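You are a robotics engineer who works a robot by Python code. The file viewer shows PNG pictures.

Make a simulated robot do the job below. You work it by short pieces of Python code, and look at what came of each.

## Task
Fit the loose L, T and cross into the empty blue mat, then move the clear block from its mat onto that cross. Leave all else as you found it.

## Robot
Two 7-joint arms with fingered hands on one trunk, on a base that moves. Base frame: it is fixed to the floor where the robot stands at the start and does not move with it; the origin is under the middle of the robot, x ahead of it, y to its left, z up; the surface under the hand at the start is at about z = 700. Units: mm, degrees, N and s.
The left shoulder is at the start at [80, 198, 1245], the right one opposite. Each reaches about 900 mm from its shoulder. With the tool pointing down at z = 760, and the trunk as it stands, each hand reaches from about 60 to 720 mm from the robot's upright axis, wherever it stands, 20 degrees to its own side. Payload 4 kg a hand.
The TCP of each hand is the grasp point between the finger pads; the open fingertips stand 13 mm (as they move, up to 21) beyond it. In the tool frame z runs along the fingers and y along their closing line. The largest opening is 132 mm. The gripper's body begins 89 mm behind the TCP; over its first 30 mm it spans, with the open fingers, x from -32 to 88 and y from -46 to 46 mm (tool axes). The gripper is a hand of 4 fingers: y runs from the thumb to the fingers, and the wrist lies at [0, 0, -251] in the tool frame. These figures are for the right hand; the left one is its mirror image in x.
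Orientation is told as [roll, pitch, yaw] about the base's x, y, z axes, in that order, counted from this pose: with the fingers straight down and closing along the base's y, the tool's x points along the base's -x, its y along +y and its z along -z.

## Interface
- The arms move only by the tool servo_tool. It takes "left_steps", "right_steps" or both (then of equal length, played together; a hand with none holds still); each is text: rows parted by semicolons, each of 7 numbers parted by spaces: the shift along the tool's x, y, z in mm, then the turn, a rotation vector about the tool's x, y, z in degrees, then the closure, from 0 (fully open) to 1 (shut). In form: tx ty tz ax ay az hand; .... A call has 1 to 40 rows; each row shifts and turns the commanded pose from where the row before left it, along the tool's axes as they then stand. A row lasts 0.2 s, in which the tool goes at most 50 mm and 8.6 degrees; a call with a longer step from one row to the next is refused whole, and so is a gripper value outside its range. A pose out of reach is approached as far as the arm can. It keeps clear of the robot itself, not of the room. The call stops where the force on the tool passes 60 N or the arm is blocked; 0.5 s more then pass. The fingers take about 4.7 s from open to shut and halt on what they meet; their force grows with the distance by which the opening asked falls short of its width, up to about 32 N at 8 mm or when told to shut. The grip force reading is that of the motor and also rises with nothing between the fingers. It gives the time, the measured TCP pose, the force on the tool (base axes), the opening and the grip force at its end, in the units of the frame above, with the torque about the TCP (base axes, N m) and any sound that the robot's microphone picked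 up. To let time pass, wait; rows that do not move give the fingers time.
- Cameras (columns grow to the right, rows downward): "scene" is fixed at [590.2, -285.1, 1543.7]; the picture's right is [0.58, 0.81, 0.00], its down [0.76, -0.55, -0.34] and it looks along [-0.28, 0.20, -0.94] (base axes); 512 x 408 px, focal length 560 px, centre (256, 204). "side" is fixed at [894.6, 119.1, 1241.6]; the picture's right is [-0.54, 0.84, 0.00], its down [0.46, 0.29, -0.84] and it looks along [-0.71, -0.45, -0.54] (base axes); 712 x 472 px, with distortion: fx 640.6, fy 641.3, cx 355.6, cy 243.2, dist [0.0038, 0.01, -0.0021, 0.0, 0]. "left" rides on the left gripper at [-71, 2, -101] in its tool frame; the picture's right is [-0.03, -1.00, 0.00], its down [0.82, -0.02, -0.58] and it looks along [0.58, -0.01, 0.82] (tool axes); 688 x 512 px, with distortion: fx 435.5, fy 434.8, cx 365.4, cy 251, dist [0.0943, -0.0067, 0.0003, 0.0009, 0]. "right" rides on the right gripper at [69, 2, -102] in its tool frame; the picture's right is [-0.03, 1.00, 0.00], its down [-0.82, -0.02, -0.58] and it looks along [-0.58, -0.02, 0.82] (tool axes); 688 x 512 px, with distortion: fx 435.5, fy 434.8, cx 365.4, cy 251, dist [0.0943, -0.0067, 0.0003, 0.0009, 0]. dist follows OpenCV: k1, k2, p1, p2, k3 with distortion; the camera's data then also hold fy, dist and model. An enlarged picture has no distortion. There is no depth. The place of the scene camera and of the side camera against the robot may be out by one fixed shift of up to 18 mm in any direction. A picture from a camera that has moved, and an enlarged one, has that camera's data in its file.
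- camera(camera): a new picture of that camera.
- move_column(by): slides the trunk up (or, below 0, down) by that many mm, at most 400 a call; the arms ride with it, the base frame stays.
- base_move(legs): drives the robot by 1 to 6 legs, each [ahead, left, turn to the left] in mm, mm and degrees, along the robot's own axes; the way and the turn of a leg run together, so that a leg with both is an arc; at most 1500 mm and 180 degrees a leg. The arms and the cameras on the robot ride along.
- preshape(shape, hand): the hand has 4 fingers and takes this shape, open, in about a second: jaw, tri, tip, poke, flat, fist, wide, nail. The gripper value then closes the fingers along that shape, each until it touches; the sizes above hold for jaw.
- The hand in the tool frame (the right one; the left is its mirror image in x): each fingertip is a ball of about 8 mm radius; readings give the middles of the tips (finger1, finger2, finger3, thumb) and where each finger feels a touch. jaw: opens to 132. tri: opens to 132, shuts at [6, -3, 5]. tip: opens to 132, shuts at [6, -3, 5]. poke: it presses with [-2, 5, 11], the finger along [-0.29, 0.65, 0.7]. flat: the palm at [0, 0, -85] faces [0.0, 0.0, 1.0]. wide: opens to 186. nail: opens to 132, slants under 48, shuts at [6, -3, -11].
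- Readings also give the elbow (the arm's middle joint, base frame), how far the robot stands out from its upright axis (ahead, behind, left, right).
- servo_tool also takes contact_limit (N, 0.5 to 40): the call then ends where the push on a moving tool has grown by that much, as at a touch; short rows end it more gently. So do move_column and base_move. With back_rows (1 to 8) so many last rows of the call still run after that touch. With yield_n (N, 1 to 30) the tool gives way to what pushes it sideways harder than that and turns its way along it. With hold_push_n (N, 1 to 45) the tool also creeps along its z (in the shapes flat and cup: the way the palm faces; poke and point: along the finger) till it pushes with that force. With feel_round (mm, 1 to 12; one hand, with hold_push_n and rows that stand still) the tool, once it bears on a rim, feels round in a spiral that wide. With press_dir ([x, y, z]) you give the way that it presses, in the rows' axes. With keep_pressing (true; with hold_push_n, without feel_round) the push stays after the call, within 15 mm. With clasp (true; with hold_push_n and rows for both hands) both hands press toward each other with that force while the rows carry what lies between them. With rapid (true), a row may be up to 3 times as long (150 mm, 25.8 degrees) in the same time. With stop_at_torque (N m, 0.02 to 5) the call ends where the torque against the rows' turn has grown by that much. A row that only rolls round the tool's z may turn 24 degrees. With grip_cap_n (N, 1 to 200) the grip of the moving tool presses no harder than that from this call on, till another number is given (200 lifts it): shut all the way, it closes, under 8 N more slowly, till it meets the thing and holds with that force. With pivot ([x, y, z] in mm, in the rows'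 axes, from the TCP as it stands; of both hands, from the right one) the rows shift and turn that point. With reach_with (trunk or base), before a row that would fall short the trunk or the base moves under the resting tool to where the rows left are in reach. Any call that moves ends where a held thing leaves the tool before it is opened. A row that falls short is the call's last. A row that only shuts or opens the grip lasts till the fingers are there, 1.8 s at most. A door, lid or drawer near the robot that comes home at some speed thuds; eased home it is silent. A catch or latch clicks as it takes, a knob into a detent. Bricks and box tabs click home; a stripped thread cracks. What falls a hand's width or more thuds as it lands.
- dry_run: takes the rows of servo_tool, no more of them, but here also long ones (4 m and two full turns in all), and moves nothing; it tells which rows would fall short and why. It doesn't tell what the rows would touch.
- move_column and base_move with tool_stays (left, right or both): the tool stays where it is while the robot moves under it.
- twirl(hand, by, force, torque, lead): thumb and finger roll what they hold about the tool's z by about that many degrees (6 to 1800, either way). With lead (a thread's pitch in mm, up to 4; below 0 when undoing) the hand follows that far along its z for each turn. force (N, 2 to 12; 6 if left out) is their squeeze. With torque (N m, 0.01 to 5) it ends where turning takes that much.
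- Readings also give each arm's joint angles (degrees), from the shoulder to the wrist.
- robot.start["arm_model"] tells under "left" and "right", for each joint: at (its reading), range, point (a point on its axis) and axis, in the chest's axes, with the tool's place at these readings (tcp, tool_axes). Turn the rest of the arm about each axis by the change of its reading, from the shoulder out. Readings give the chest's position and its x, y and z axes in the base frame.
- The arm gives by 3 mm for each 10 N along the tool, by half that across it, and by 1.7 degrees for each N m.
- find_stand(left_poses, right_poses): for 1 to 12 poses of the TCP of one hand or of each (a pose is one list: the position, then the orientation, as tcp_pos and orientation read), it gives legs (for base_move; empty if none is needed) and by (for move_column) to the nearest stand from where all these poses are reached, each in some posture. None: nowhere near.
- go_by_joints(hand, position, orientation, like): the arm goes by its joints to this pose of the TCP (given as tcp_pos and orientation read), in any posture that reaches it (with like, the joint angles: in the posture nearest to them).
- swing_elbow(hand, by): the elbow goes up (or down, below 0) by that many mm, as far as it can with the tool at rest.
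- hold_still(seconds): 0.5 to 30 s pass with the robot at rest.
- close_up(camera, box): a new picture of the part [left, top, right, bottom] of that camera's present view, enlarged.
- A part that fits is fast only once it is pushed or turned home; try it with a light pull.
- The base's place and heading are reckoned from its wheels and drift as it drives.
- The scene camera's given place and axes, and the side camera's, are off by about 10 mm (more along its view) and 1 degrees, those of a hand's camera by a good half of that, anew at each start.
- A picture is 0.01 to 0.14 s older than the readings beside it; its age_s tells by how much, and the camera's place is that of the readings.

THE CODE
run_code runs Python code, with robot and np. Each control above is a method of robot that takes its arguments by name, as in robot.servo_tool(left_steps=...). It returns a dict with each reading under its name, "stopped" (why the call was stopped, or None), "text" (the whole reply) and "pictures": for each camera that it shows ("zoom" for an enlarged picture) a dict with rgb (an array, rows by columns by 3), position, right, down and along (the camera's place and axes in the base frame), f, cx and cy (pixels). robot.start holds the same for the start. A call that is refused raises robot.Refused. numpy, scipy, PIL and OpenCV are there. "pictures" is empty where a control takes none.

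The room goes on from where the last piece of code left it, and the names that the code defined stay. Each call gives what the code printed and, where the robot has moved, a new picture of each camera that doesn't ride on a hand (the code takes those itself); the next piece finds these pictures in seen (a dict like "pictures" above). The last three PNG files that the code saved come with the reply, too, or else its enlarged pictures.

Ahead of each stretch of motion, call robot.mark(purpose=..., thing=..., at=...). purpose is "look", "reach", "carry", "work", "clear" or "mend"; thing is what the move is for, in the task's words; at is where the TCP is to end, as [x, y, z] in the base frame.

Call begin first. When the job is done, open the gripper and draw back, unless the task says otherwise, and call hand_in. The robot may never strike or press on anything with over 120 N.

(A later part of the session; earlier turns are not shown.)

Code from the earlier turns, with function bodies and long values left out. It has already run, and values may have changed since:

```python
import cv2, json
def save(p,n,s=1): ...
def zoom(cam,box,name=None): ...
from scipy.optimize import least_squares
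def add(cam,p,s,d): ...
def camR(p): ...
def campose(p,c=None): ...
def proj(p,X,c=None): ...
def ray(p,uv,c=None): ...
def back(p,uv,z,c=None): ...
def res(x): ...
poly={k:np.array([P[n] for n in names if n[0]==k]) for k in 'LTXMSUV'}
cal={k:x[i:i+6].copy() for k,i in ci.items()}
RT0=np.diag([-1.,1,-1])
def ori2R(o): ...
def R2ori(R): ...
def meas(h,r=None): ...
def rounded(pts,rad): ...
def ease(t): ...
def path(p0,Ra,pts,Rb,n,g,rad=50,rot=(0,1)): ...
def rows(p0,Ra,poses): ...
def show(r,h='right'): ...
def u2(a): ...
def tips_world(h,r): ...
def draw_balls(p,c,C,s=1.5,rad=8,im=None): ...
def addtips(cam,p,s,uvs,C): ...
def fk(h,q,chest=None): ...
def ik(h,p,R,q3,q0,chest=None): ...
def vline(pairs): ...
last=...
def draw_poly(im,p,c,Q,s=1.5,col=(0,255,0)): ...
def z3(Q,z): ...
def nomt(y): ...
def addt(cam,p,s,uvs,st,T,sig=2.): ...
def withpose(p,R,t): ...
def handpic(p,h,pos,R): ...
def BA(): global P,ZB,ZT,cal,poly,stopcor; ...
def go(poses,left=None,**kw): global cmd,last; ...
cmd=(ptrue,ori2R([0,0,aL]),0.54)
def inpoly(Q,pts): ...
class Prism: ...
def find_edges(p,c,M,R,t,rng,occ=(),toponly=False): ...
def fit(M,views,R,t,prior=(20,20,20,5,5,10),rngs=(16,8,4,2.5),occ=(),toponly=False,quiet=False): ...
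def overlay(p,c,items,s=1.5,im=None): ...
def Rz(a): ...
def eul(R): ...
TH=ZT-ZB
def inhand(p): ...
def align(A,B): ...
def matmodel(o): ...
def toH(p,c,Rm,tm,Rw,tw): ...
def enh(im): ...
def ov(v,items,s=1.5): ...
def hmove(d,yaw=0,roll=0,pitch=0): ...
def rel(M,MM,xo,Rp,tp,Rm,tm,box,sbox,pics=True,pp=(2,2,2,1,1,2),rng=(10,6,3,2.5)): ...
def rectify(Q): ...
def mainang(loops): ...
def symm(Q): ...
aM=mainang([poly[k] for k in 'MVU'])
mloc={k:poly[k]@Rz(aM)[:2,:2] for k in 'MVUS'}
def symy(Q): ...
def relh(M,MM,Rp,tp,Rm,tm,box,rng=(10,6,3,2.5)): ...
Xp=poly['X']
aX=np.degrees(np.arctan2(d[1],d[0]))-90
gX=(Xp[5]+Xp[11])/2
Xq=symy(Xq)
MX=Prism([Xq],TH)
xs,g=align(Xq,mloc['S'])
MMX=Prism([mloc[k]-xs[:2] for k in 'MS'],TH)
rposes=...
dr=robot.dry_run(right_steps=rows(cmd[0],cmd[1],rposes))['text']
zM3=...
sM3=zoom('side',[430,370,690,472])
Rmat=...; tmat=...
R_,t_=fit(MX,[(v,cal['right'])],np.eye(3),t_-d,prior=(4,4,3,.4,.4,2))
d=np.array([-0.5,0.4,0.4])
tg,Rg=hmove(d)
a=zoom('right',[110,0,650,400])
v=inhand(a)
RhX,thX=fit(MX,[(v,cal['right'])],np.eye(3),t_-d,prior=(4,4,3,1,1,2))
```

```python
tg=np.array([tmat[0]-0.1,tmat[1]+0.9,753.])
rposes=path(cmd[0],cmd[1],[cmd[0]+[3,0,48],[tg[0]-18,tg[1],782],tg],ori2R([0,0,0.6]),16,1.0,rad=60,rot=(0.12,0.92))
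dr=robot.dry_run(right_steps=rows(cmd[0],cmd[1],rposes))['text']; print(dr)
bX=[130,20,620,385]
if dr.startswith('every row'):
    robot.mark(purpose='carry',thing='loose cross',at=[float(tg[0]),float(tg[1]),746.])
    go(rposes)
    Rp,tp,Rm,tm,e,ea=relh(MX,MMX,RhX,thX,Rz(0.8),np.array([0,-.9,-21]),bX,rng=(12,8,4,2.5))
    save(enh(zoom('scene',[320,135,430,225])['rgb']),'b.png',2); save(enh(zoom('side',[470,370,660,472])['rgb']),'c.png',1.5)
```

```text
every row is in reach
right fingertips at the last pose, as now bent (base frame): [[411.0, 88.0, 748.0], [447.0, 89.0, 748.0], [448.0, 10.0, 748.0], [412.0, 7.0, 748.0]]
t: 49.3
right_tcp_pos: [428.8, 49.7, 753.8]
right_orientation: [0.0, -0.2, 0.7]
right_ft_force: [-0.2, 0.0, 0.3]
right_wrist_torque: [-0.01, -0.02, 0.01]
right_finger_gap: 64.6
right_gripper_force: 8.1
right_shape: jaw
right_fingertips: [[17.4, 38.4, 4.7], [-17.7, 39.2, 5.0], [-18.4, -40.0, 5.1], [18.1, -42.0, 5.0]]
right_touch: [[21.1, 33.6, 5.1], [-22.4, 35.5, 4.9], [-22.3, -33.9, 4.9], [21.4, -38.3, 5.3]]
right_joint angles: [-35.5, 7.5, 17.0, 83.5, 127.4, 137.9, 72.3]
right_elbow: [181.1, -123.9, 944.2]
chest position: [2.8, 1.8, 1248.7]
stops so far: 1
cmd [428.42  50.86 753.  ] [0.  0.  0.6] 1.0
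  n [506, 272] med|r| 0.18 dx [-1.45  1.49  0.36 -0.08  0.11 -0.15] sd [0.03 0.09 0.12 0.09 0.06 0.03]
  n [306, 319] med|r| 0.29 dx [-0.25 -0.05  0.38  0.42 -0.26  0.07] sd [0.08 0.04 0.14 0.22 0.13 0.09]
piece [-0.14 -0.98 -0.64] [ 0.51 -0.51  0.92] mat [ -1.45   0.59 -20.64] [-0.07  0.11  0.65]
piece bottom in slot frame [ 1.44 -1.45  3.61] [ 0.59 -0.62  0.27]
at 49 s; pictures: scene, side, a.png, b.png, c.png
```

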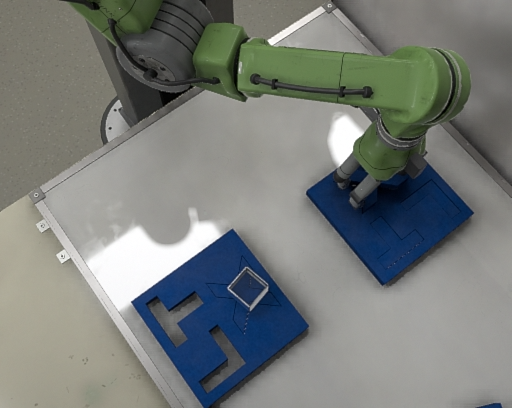

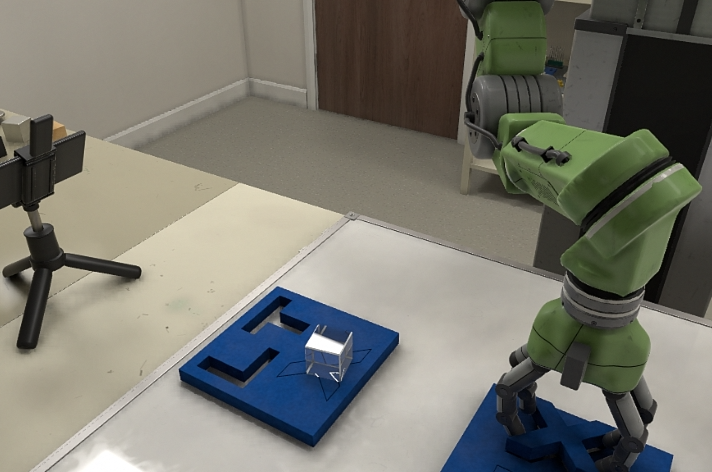

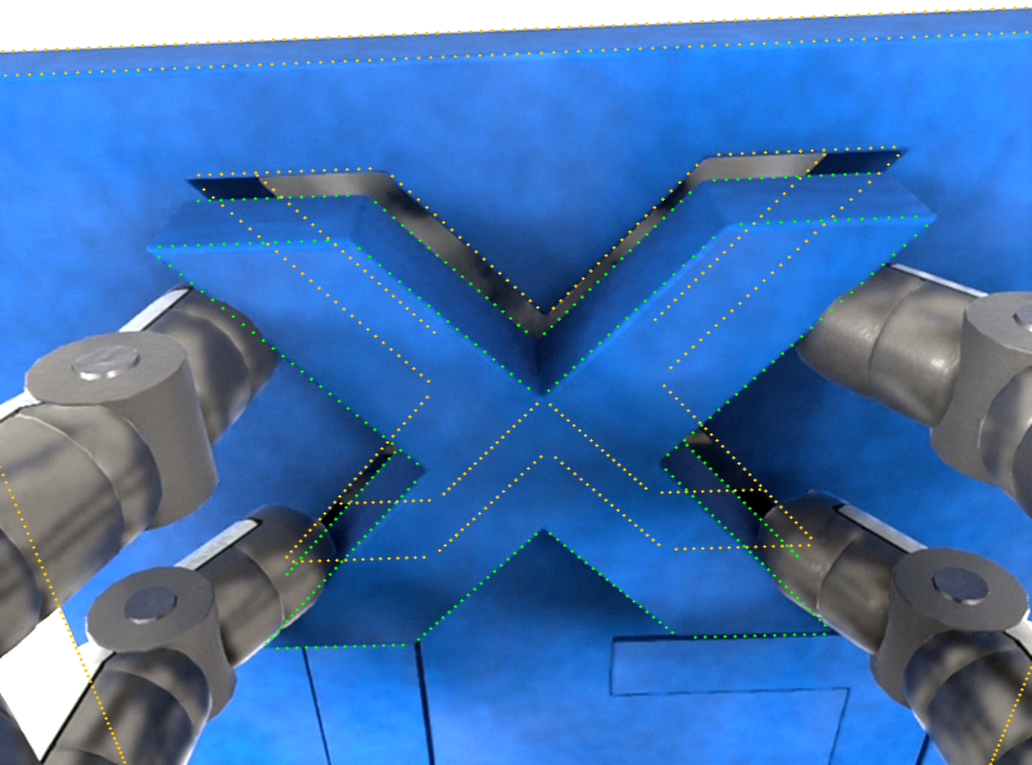

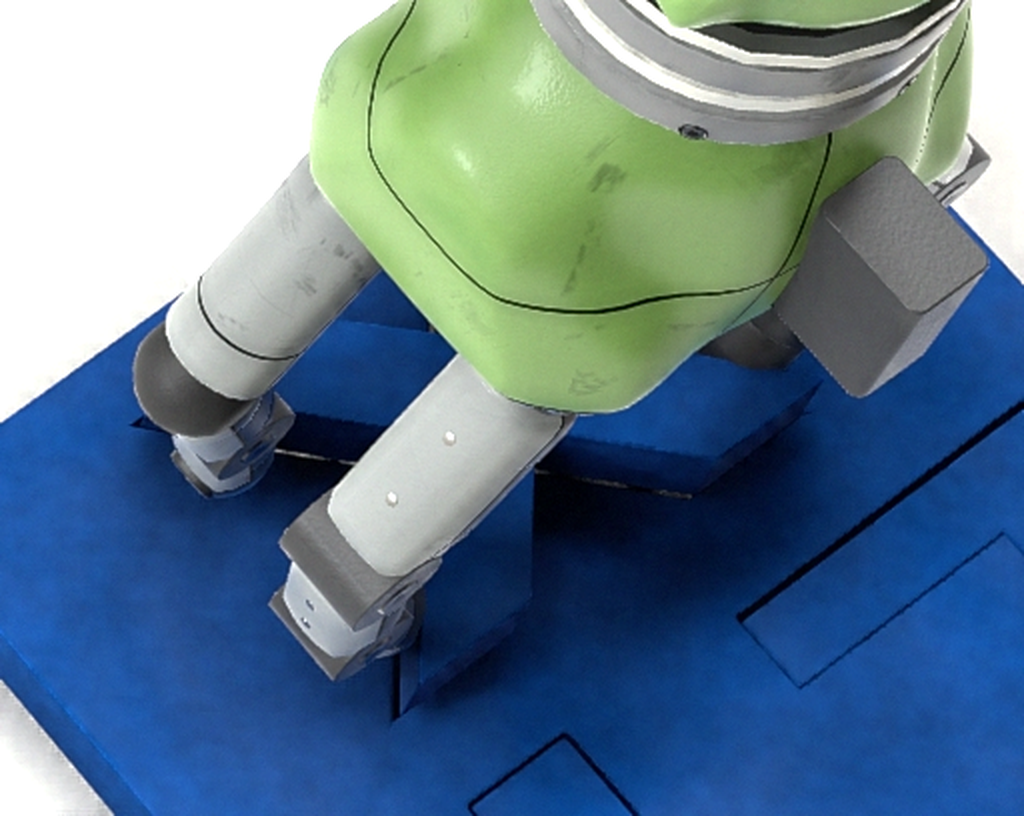

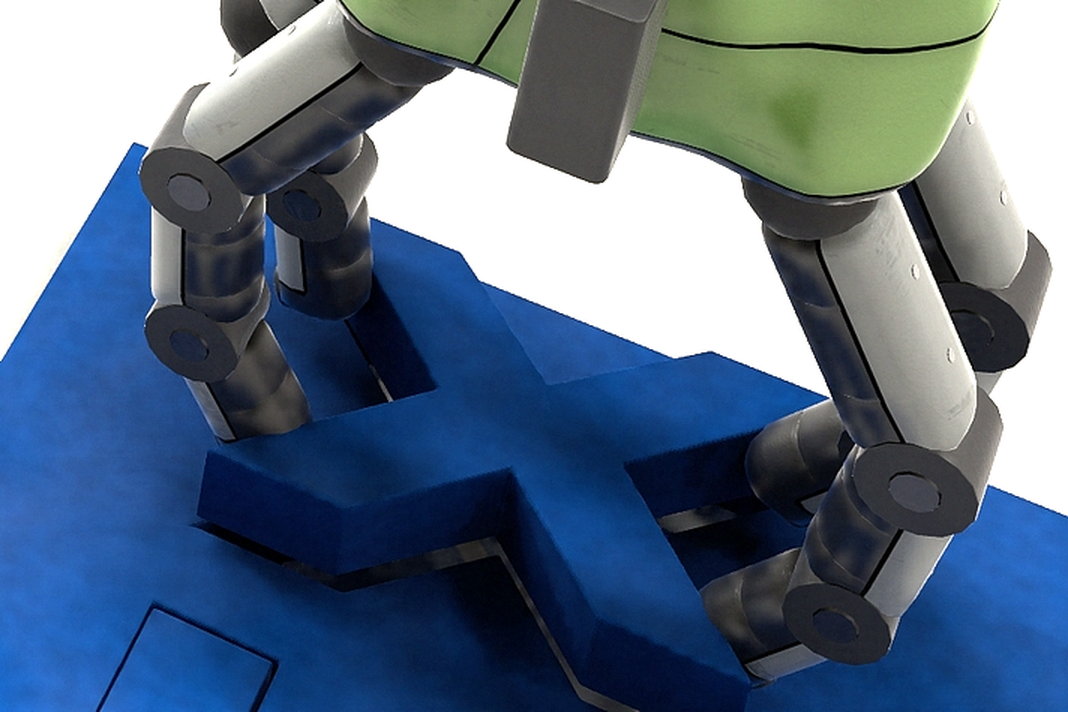

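```python
RhX,thX=Rp,tp
d=np.array([-0.55,1.55,-2.5]); tg,Rg=hmove(d,-0.2)
go(path(cmd[0],cmd[1],[tg],Rg,2,1.0))
Rp,tp,Rm,tm,e,ea=relh(MX,MMX,RhX,thX,Rm,tm-d,bX)
if np.linalg.norm(e[:2])<0.4 and abs(ea[2])<0.3:
    d=np.array([-e[0]*.7,-e[1]*.7,tm[2]+13.8]); tg,Rg=hmove(d)
    go(path(cmd[0],cmd[1],[tg],Rg,5,1.0),contact_limit=3)
    Rp,tp,Rm,tm,e,ea=relh(MX,MMX,RhX,thX,Rm,tm-d,bX)
sx=zoom('side',[490,392,630,472]); save(enh(sx['rgb']),'c.png',1.5)
```

```text
t: 49.8
right_tcp_pos: [428.9, 52.2, 749.7]
right_orientation: [0.0, 0.0, 0.7]
right_ft_force: [0.1, -0.2, 0.1]
right_wrist_torque: [0.0, -0.01, -0.02]
right_finger_gap: 64.6
right_gripper_force: 8.1
right_shape: jaw
right_fingertips: [[17.4, 38.4, 4.7], [-17.7, 39.2, 5.0], [-18.4, -40.0, 5.1], [18.1, -42.0, 5.0]]
right_touch: [[21.7, 34.0, 4.9], [-21.6, 35.3, 4.7], [-22.6, -34.6, 4.9], [22.4, -37.9, 5.2]]
right_joint angles: [-35.7, 7.6, 16.6, 83.4, 127.9, 137.3, 72.9]
right_elbow: [181.1, -123.9, 944.2]
chest position: [2.8, 1.8, 1248.7]
stops so far: 1
cmd [427.85  52.4  750.5 ] [0.  0.  0.4] 1.0
  n [505, 264] med|r| 0.17 dx [ 0.66 -0.02 -0.28  0.04 -0.05 -0.02] sd [0.03 0.08 0.12 0.08 0.06 0.03]
  n [291, 321] med|r| 0.26 dx [-0.    0.03 -0.   -0.25  0.02 -0.04] sd [0.08 0.04 0.15 0.23 0.13 0.09]
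piece [-0.14 -0.95 -0.64] [ 0.26 -0.49  0.88] mat [ -0.24  -0.97 -18.42] [-0.03  0.06  0.63]
piece bottom in slot frame [0.24 0.09 1.39] [ 0.3  -0.55  0.25]
t: 51.1
right_tcp_pos: [429.5, 51.5, 745.9]
right_orientation: [0.1, -0.1, 0.7]
right_ft_force: [-0.2, 0.5, 0.7]
right_wrist_torque: [-0.03, 0.0, -0.01]
right_finger_gap: 64.6
right_gripper_force: 8.0
right_shape: jaw
right_fingertips: [[17.4, 38.4, 4.7], [-17.7, 39.2, 5.0], [-18.4, -40.0, 5.1], [18.1, -42.0, 5.0]]
right_touch: [[21.5, 34.3, 5.2], [-21.8, 35.0, 5.8], [-22.5, -35.9, 7.2], [22.3, -38.1, 5.1]]
right_joint angles: [-35.7, 7.9, 16.0, 83.2, 128.8, 136.0, 73.8]
right_elbow: [182.4, -123.7, 942.2]
chest position: [2.8, 1.8, 1248.7]
stops so far: 1
cmd [427.68  52.34 745.88] [0.  0.  0.4] 1.0
  n [472, 255] med|r| 0.14 dx [-0.41 -0.03 -0.53 -0.07  0.03  0.16] sd [0.03 0.07 0.12 0.08 0.05 0.03]
  n [208, 214] med|r| 0.29 dx [ 0.09  0.04 -0.14  0.16 -0.08  0.08] sd [0.13 0.05 0.19 0.29 0.17 0.12]
piece [-0.04 -0.94 -0.78] [ 0.67 -0.59  1.  ] mat [ -0.48  -0.94 -14.33] [-0.1   0.09  0.79]
piece bottom in slot frame [ 0.61  0.19 -2.83] [ 0.77 -0.68  0.21]
at 51 s; pictures: scene, side, a.png, c.png
```

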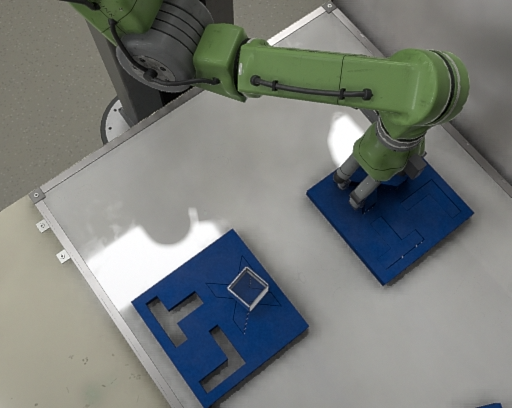

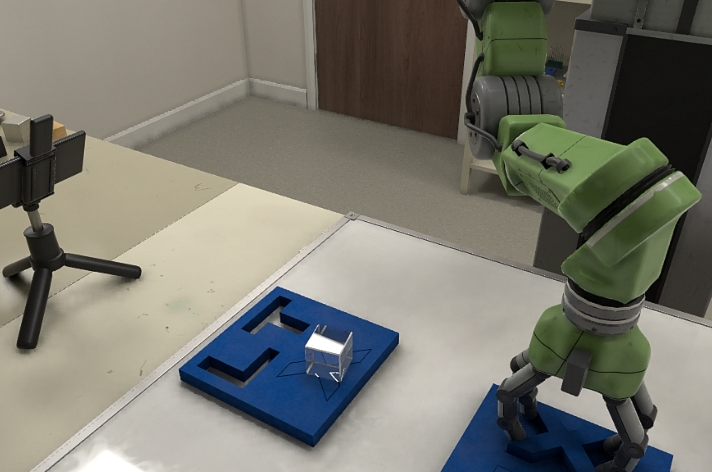

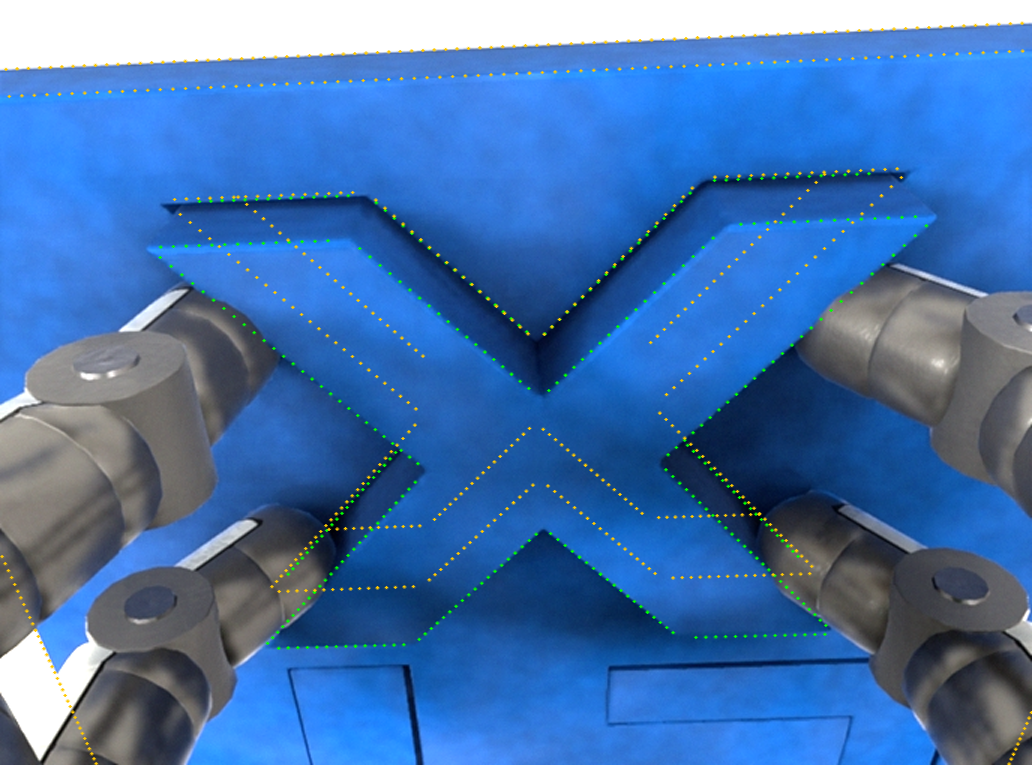

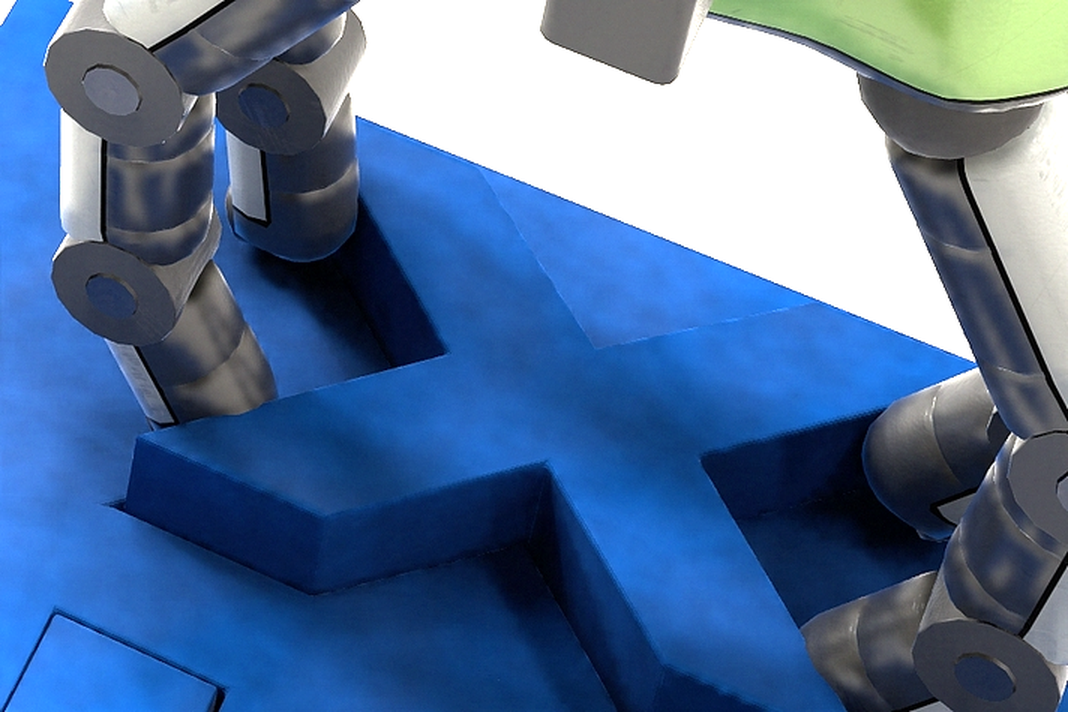

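```python
tg,Rg=hmove([-0.15,0,0.5])
robot.mark(purpose='clear',thing='loose cross',at=[float(v) for v in tg])
go([(tg,Rg,0.40)])
a=zoom('right',bX);save(enh(a['rgb']),'a.png',1.5)
zB=zoom('scene',[205,255,291,323]); sB=zoom('side',[269,313,389,393]); save(zB,'b.png',2); save(sB,'c.png',1.5)
```

```text
t: 52.4
right_tcp_pos: [429.5, 51.3, 745.9]
right_orientation: [-0.1, -0.1, 0.8]
right_ft_force: [0.6, -0.5, 0.0]
right_wrist_torque: [-0.03, 0.01, -0.05]
right_finger_gap: 80.1
right_gripper_force: 0.1
right_shape: jaw
right_fingertips: [[17.7, 48.1, 6.1], [-17.7, 47.7, 4.6], [-17.8, -48.9, 5.5], [18.1, -48.5, 5.0]]
right_joint angles: [-35.7, 7.8, 16.0, 83.2, 128.8, 136.0, 73.8]
right_elbow: [182.4, -123.7, 942.2]
chest position: [2.8, 1.8, 1248.7]
stops so far: 1
cmd [427.53  52.34 746.38] [0.  0.  0.4] 0.4
at 52 s; pictures: scene, side, a.png, b.png, c.png
```

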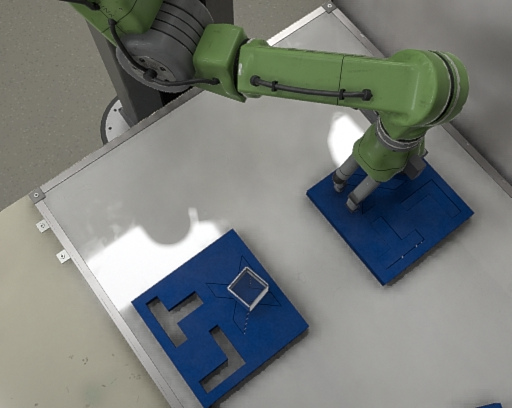

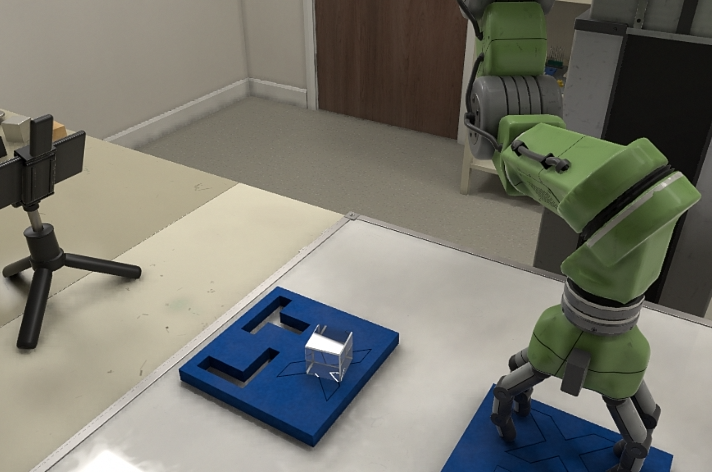

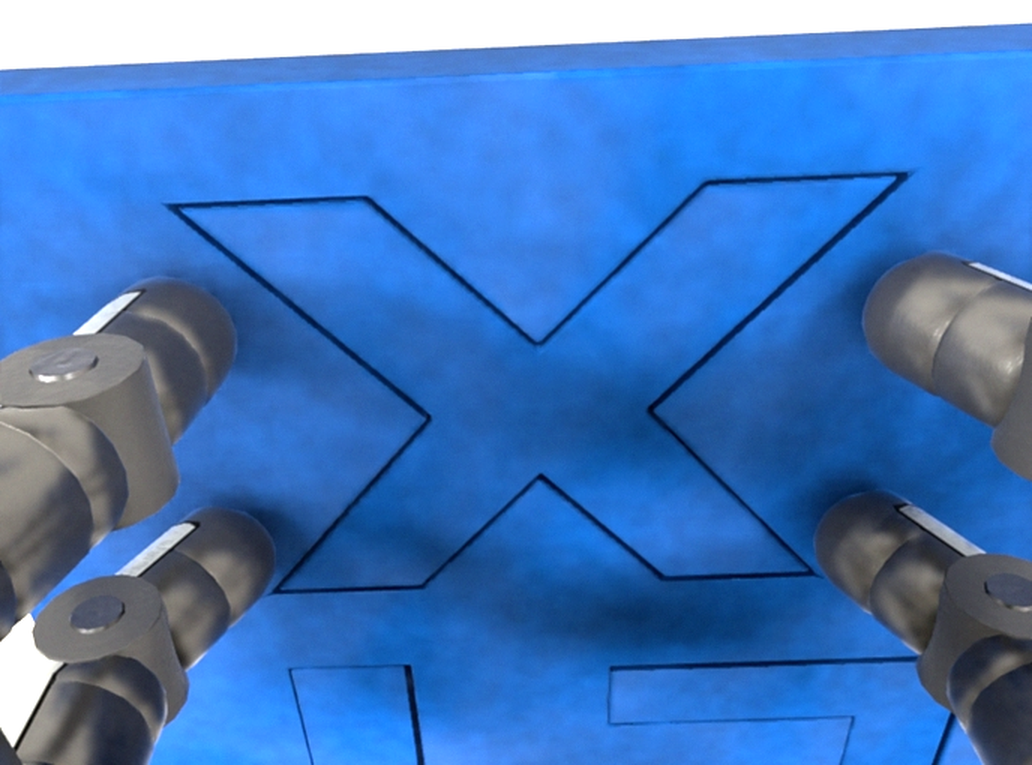

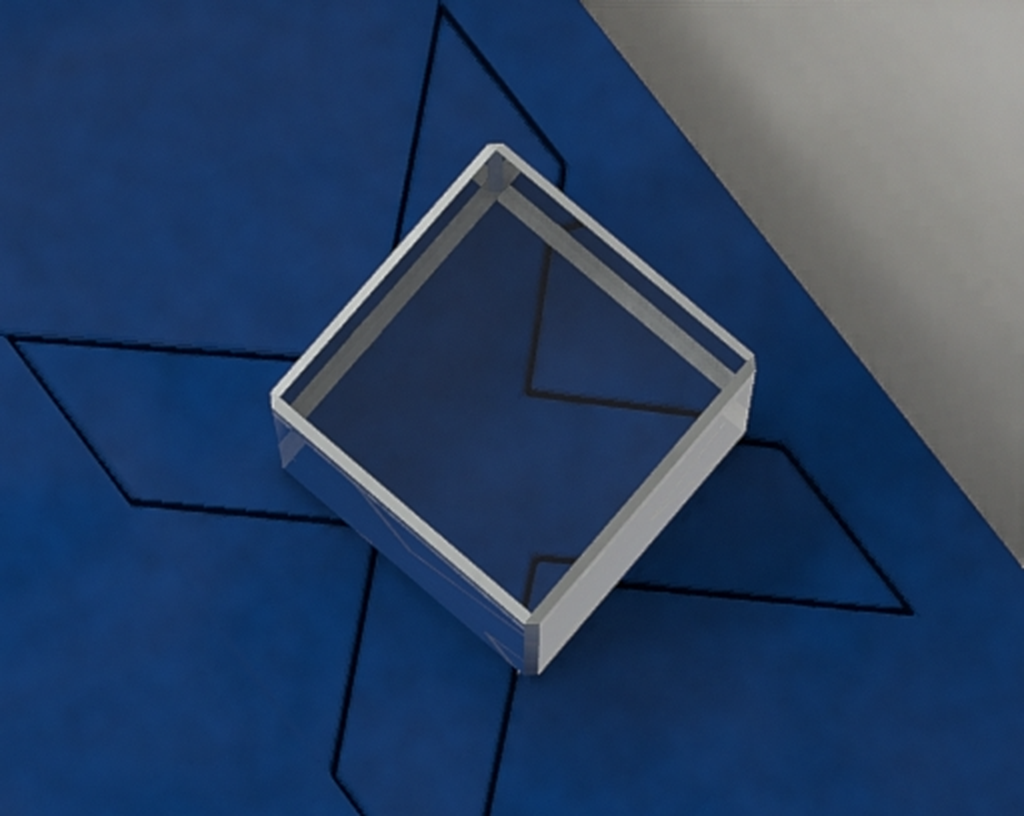

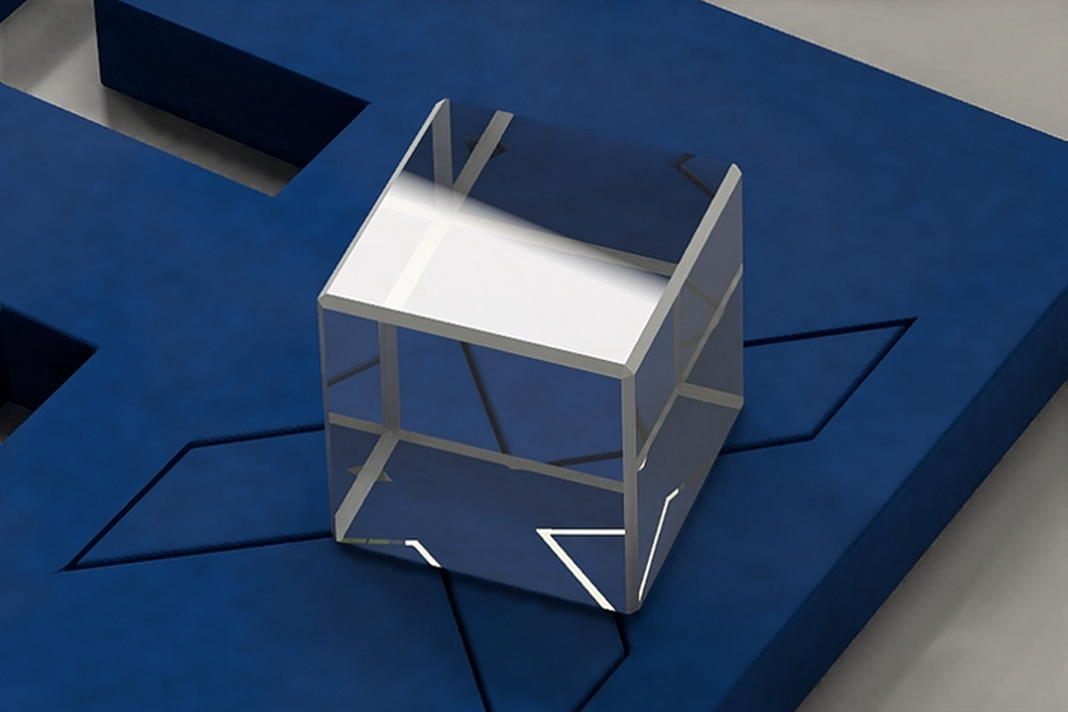

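```python
def tri(rs):
    A=np.zeros((3,3));b=np.zeros(3)
    for t,d in rs:
        d=d/np.linalg.norm(d);M=np.eye(3)-np.outer(d,d);A+=M;b+=M@t
    return np.linalg.solve(A,b)
B=np.array([tri([ray(zB,np.array(u)/2,cal['scene']),ray(sB,np.array(w)/1.5,cal['side'])]) for u,w in zip([(498,153),(743,359),(530,611),(283,398)],[(732,164),(625,365),(328,294),(449,99)])])
e=np.roll(B,-1,0)-B; print(B,B.mean(0),np.linalg.norm(e,axis=1),np.degrees(np.arctan2(e[:,1],e[:,0])))
print(back(sB,np.array([630,613])/1.5,ZT,cal['side']),back(sB,np.array([338,543])/1.5,ZT,cal['side']))
```

```text
[[ 436.63 -185.3   772.95]
 [ 472.18 -176.48  772.17]
 [ 481.39 -212.6   772.41]
 [ 445.49 -221.28  772.95]] [ 458.92 -198.91  772.62] [36.63 37.28 36.93 37.06] [  13.93  -75.7  -166.4   103.84]
[ 472.28 -176.64  732.4 ] [ 481.88 -213.08  732.4 ]
at 52 s; pictures: none, as the robot has not moved
```

```python
gB=B.mean(0)[:2]; aB=13.9
tg=np.r_[gB,793.]
rposes=path(cmd[0],cmd[1],[cmd[0]+[0,-4,66],[*(gB+[-1,8]),822],tg],ori2R([0,0,aB]),16,lambda t:0.40+0.15*np.clip((t-.3)/.5,0,1),rad=60,rot=(0.15,0.95))
dr=robot.dry_run(right_steps=rows(cmd[0],cmd[1],rposes))['text']; print(dr)
if dr.startswith('every row'):
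    robot.mark(purpose='reach',thing='clear block',at=[*map(float,gB),761.])
    go(rposes)
    rB=zoom('right',[200,40,560,310]); v=inhand(rB)
    save(draw_poly(draw_balls(v,cal['right'],np.array(last['right_fingertips'])@RT0),v,cal['right'],z3(np.array([[1,1],[1,-1],[-1,-1],[-1,1]])*18.5,-20.4)),'a.png')
```

```text
every row is in reach
right fingertips at the last pose, as now bent (base frame): [[432.0, -158.0, 788.0], [467.0, -149.0, 788.0], [491.0, -243.0, 789.0], [456.0, -251.0, 789.0]]
t: 56.0
right_tcp_pos: [462.5, -199.2, 793.9]
right_orientation: [0.0, 0.2, 14.0]
right_ft_force: [0.3, 0.6, -0.4]
right_wrist_torque: [-0.01, -0.03, -0.05]
right_finger_gap: 59.4
right_gripper_force: 0.0
right_shape: jaw
right_fingertips: [[17.7, 37.3, 4.7], [-18.3, 38.5, 5.3], [-18.1, -38.0, 4.7], [18.9, -37.9, 4.8]]
right_joint angles: [0.2, -10.9, 41.8, 82.4, 118.2, 149.7, 14.1]
right_elbow: [167.2, -198.3, 959.5]
chest position: [3.1, -0.9, 1248.8]
stops so far: 1
cmd [ 458.92 -198.91  793.  ] [ 0.   0.  13.9] 0.55
at 56 s; pictures: scene, side, a.png
```

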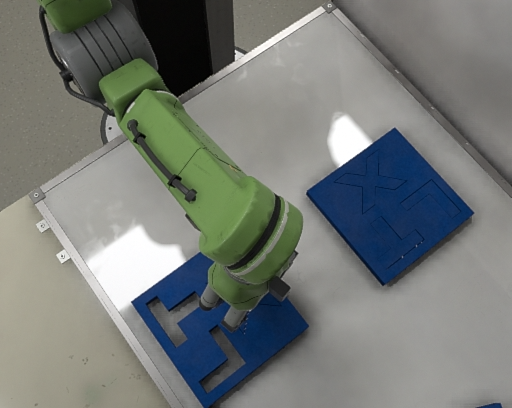

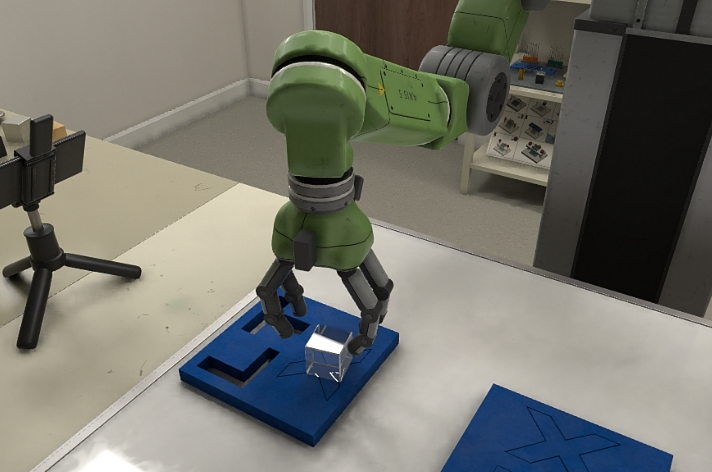

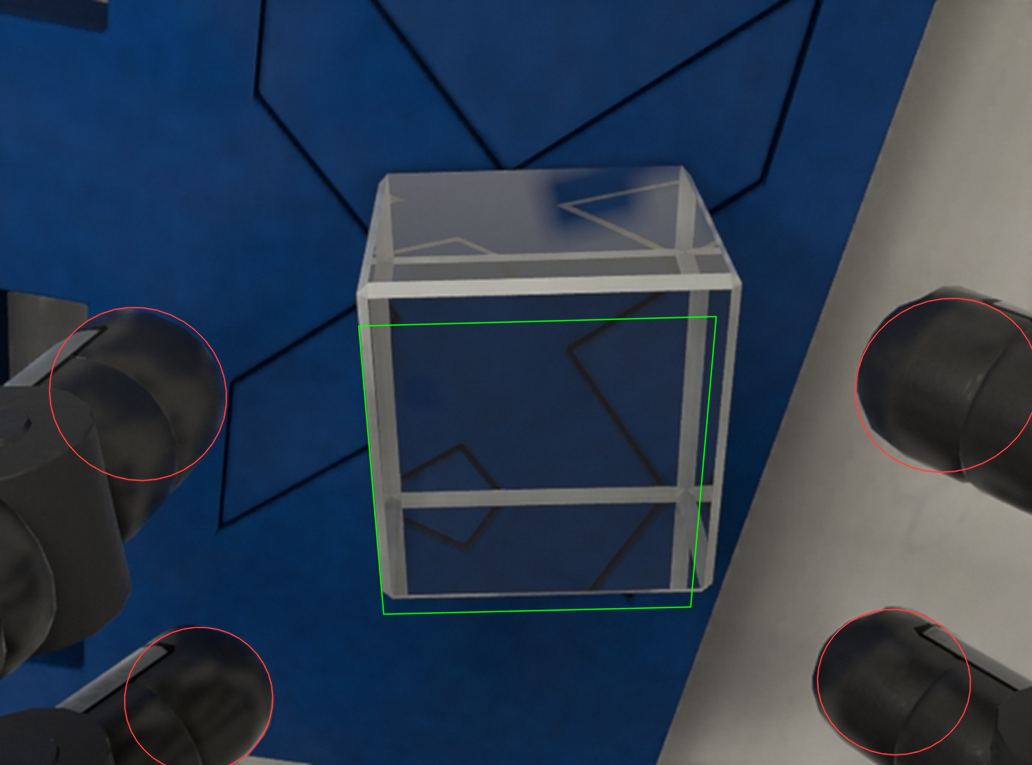

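```python
SQ=np.array([[-1,-1],[-1,1],[1,1],[1,-1]])*18.5
def blockfit(v,uv,s=1.5,z=-20):
    f=lambda x:(proj(v,z3(SQ,0)@Rz(x[3]).T+x[:3],cal['right'])-np.array(uv)/s).ravel()
    r=least_squares(f,[0,0,z,0]); print('block top in hand',r.x,r.fun); return r.x
xb=blockfit(v,[(370,298),(732,288),(703,588),(393,595)])
zM4=zoom('scene',[295,120,485,292]); sM4=zoom('side',[430,370,690,472])
MO=Prism([mloc['M']-xs[:2]],TH)
Rmat,tmat=fit(MO,[(zM4,cal['scene']),(sM4,cal['side'])],Rmat,tmat,prior=(3,3,.01,.01,.01,1),rngs=(6,4,2.5)); print(tmat,eul(Rmat))
d=np.array([xb[0]+0.4,xb[1],xb[2]-11]); tg,Rg=hmove(d,xb[3])
go(path(cmd[0],cmd[1],[tg],Rg,8,lambda t:0.55+0.04*t),contact_limit=5)
rB=zoom('right',[180,100,580,400]); v=inhand(rB)
save(draw_poly(draw_balls(v,cal['right'],np.array(last['right_fingertips'])@RT0),v,cal['right'],z3(SQ,11)),'a.png')
save(zoom('side',[255,295,405,395]),'b.png',1.5)
```

```text
block top in hand [ -3.07   1.32 -20.12  -0.08] [-0.49  0.17  0.29  0.64  0.5  -0.48 -0.27 -0.48]
  n [467, 237] med|r| 0.16 dx [ 0.29  0.1  -0.   -0.   -0.    0.1 ] sd [0.08 0.06 0.01 0.01 0.01 0.05]
[428.8   50.06 732.4 ] [-0.   0.   1.5]
t: 58.2
right_tcp_pos: [458.1, -198.8, 762.5]
right_orientation: [0.0, 0.2, 14.0]
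right_ft_force: [0.7, 0.6, 1.3]
right_wrist_torque: [0.0, -0.02, 0.02]
right_finger_gap: 54.4
right_gripper_force: 0.0
right_shape: jaw
right_fingertips: [[18.4, 35.2, 5.0], [-17.8, 34.8, 6.0], [-17.6, -35.5, 5.6], [18.2, -36.1, 5.6]]
right_joint angles: [0.1, -9.1, 34.2, 84.4, 124.8, 141.4, 20.8]
right_elbow: [156.0, -198.0, 948.0]
chest position: [3.0, -0.9, 1248.8]
stops so far: 1
cmd [ 456.01 -198.27  761.88] [ 0.    0.   13.82] 0.5900000000000001
at 58 s; pictures: scene, side, a.png, b.png
```

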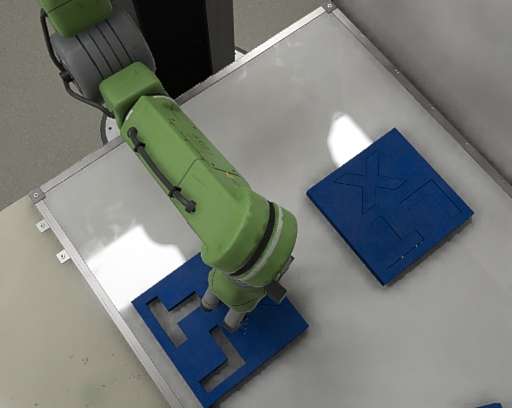

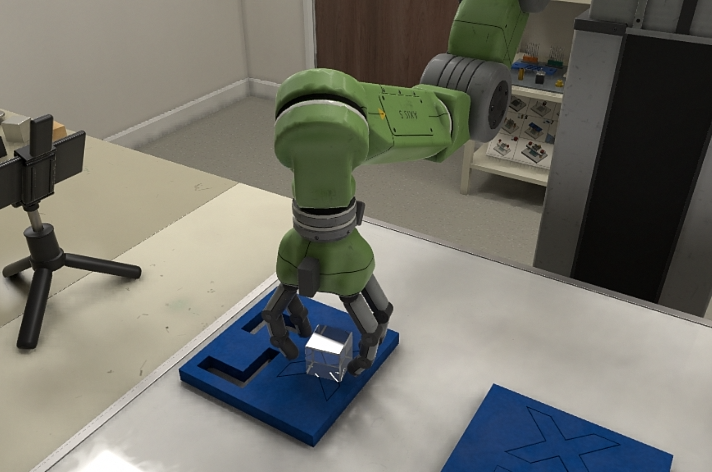

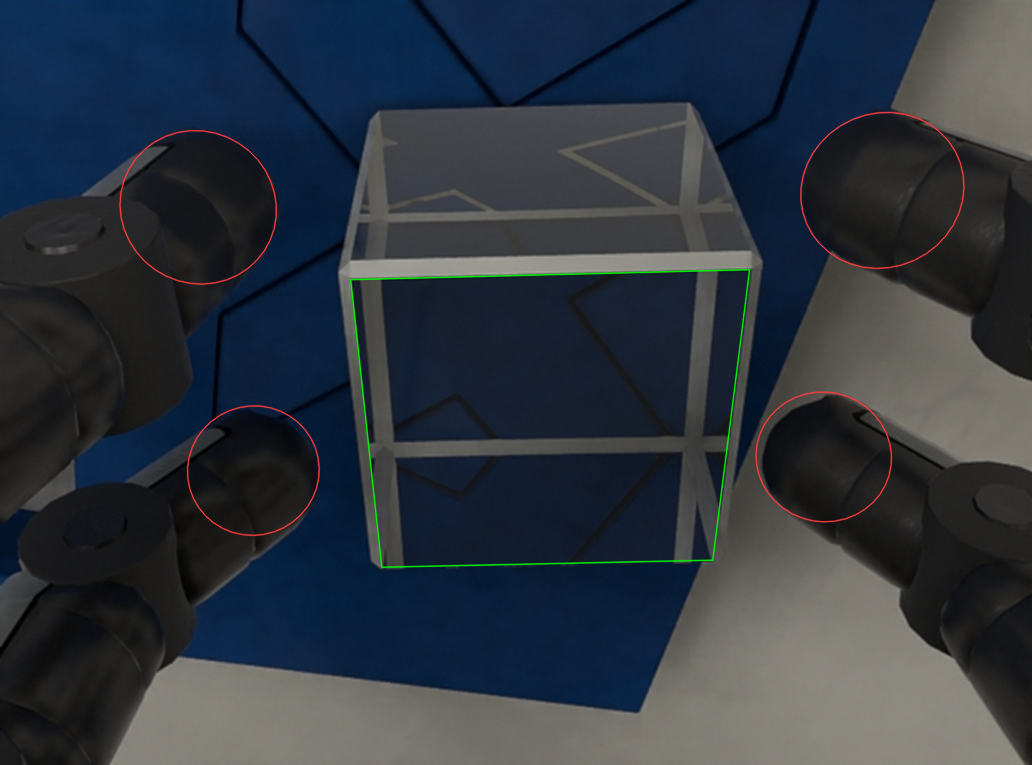

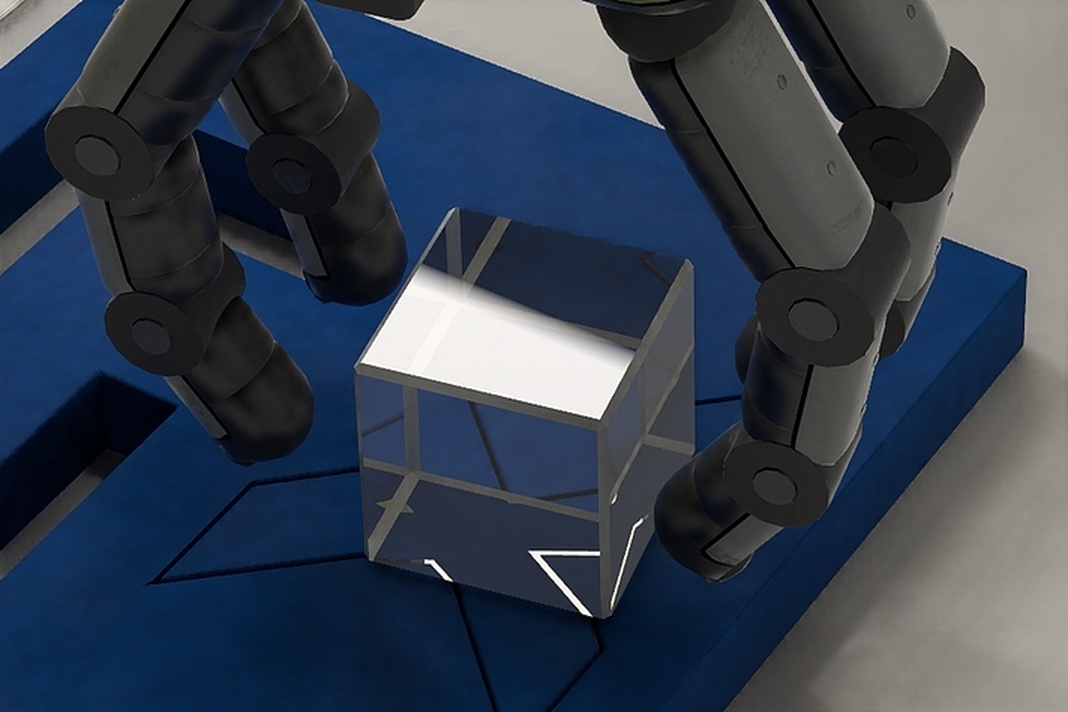

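```python
go([(cmd[0],cmd[1],0.63),(cmd[0],cmd[1],0.67),(cmd[0],cmd[1],1.0)],grip_cap_n=10)
rB=zoom('right',[180,100,580,400]); v=inhand(rB)
save(draw_poly(cv2.resize(rB['rgb'],None,fx=1.5,fy=1.5),v,cal['right'],z3(SQ,11)),'a.png')
```

```text
t: 60.0
right_tcp_pos: [458.1, -198.9, 762.2]
right_orientation: [0.0, 0.2, 14.0]
right_ft_force: [-0.4, 0.7, 0.5]
right_mean force: [0.01, -0.03, 0.2]
right_wrist_torque: [-0.01, -0.02, 0.0]
right_finger_gap: 36.5
right_gripper_force: 9.9
right_shape: jaw
right_fingertips: [[18.1, 25.5, 4.9], [-17.7, 24.2, 5.8], [-17.8, -24.9, 5.3], [18.3, -25.0, 5.6]]
right_touch: [[17.9, 20.3, 5.5], [-17.6, 19.7, 5.2], [-18.6, -20.0, 5.2], [18.8, -20.1, 5.1]]
right_joint angles: [0.1, -9.1, 34.2, 84.4, 124.8, 141.3, 20.9]
right_elbow: [156.0, -198.0, 948.0]
chest position: [3.2, -1.0, 1248.8]
stops so far: 1
cmd [ 456.01 -198.27  761.88] [ 0.    0.   13.82] 1.0
at 60 s; pictures: scene, side, a.png
```

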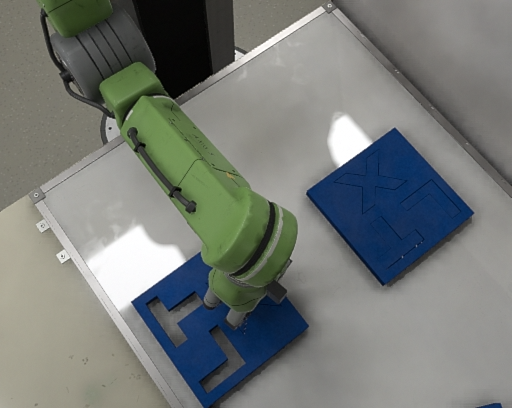

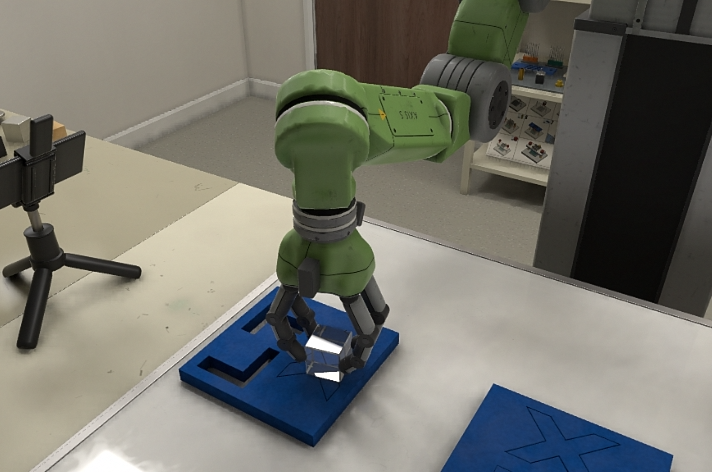

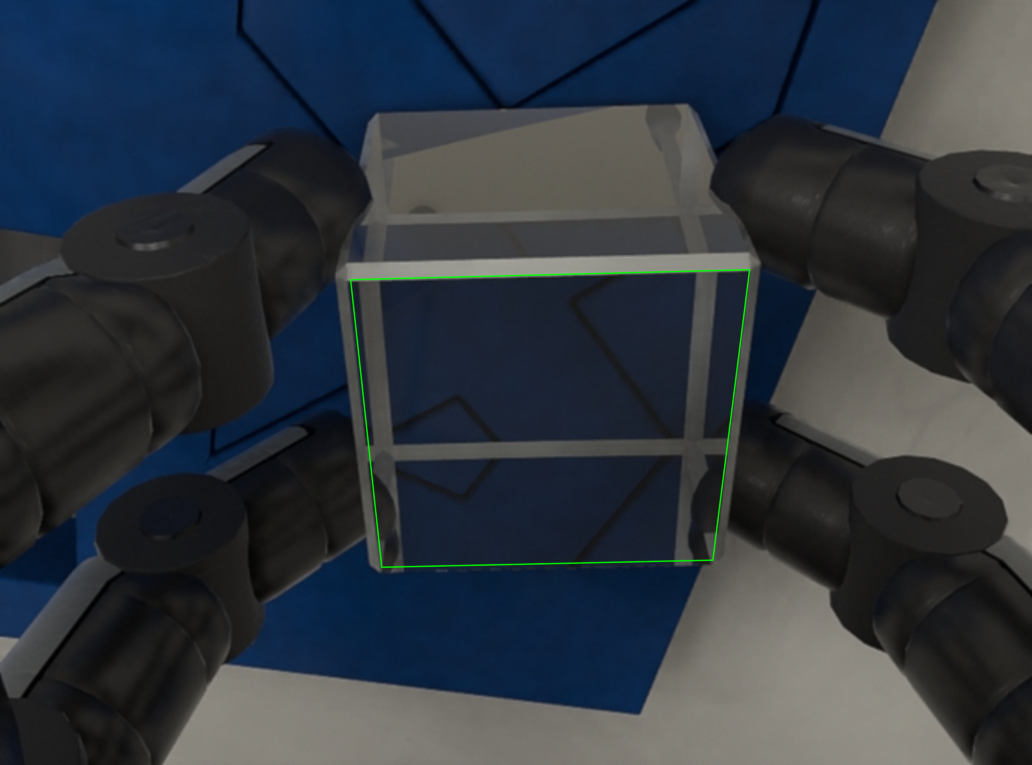

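```python
tg=np.array([427.5,51.4,767.])
rposes=path(cmd[0],cmd[1],[cmd[0]+[0,2,38],[tg[0]+1,tg[1]-8,798],tg],ori2R([0,0,1.5]),16,1.0,rad=55,rot=(0.15,0.92))
dr=robot.dry_run(right_steps=rows(cmd[0],cmd[1],rposes))['text']; print(dr)
if dr.startswith('every row'):
    robot.mark(purpose='carry',thing='clear block',at=[428.8,50.1,761.5])
    go(rposes)
    rB=zoom('right',[130,20,620,385]); v=inhand(rB); a=zoom('right',[0,0,688,512])
    Rm,tm=fit(MMX,[(inhand(a),cal['right']),(v,cal['right'])],np.eye(3),np.array([0,0,-34.6]),prior=(3,3,3,.3,.3,1),toponly=True,rngs=(10,6,3,2.5)); print(tm,eul(Rm))
    save(draw_poly(overlay(v,cal['right'],[(MMX,Rm,tm)]),v,cal['right'],z3(SQ,11)),'a.png')
```

```text
every row is in reach
right fingertips at the last pose, as now bent (base frame): [[409.0, 75.0, 762.0], [445.0, 76.0, 762.0], [447.0, 26.0, 762.0], [411.0, 25.0, 762.0]]
t: 64.2
right_tcp_pos: [427.6, 49.2, 766.8]
right_orientation: [-0.1, 0.0, 1.8]
right_ft_force: [-0.6, 0.1, -0.7]
right_wrist_torque: [0.01, -0.02, -0.02]
right_finger_gap: 36.5
right_gripper_force: 10.1
right_shape: jaw
right_fingertips: [[18.1, 25.5, 4.9], [-17.7, 24.2, 5.8], [-17.8, -24.9, 5.3], [18.3, -25.0, 5.6]]
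right_touch: [[18.5, 19.2, 5.7], [-18.3, 19.2, 4.0], [-18.3, -20.1, 5.2], [18.9, -20.3, 5.0]]
right_joint angles: [-35.5, 6.6, 19.6, 84.0, 124.2, 142.2, 68.1]
right_elbow: [180.0, -124.8, 948.4]
chest position: [2.3, 1.1, 1248.6]
stops so far: 1
cmd [427.5  51.4 767. ] [0.  0.  1.5] 1.0
  n [438, 247] med|r| 0.39 dx [ 0.45  1.39  0.46 -0.07 -0.   -0.33] sd [0.04 0.09 0.11 0.09 0.06 0.04]
[  0.45   1.39 -34.14] [-0.07 -0.01 -0.33]
at 64 s; pictures: scene, side, a.png
```

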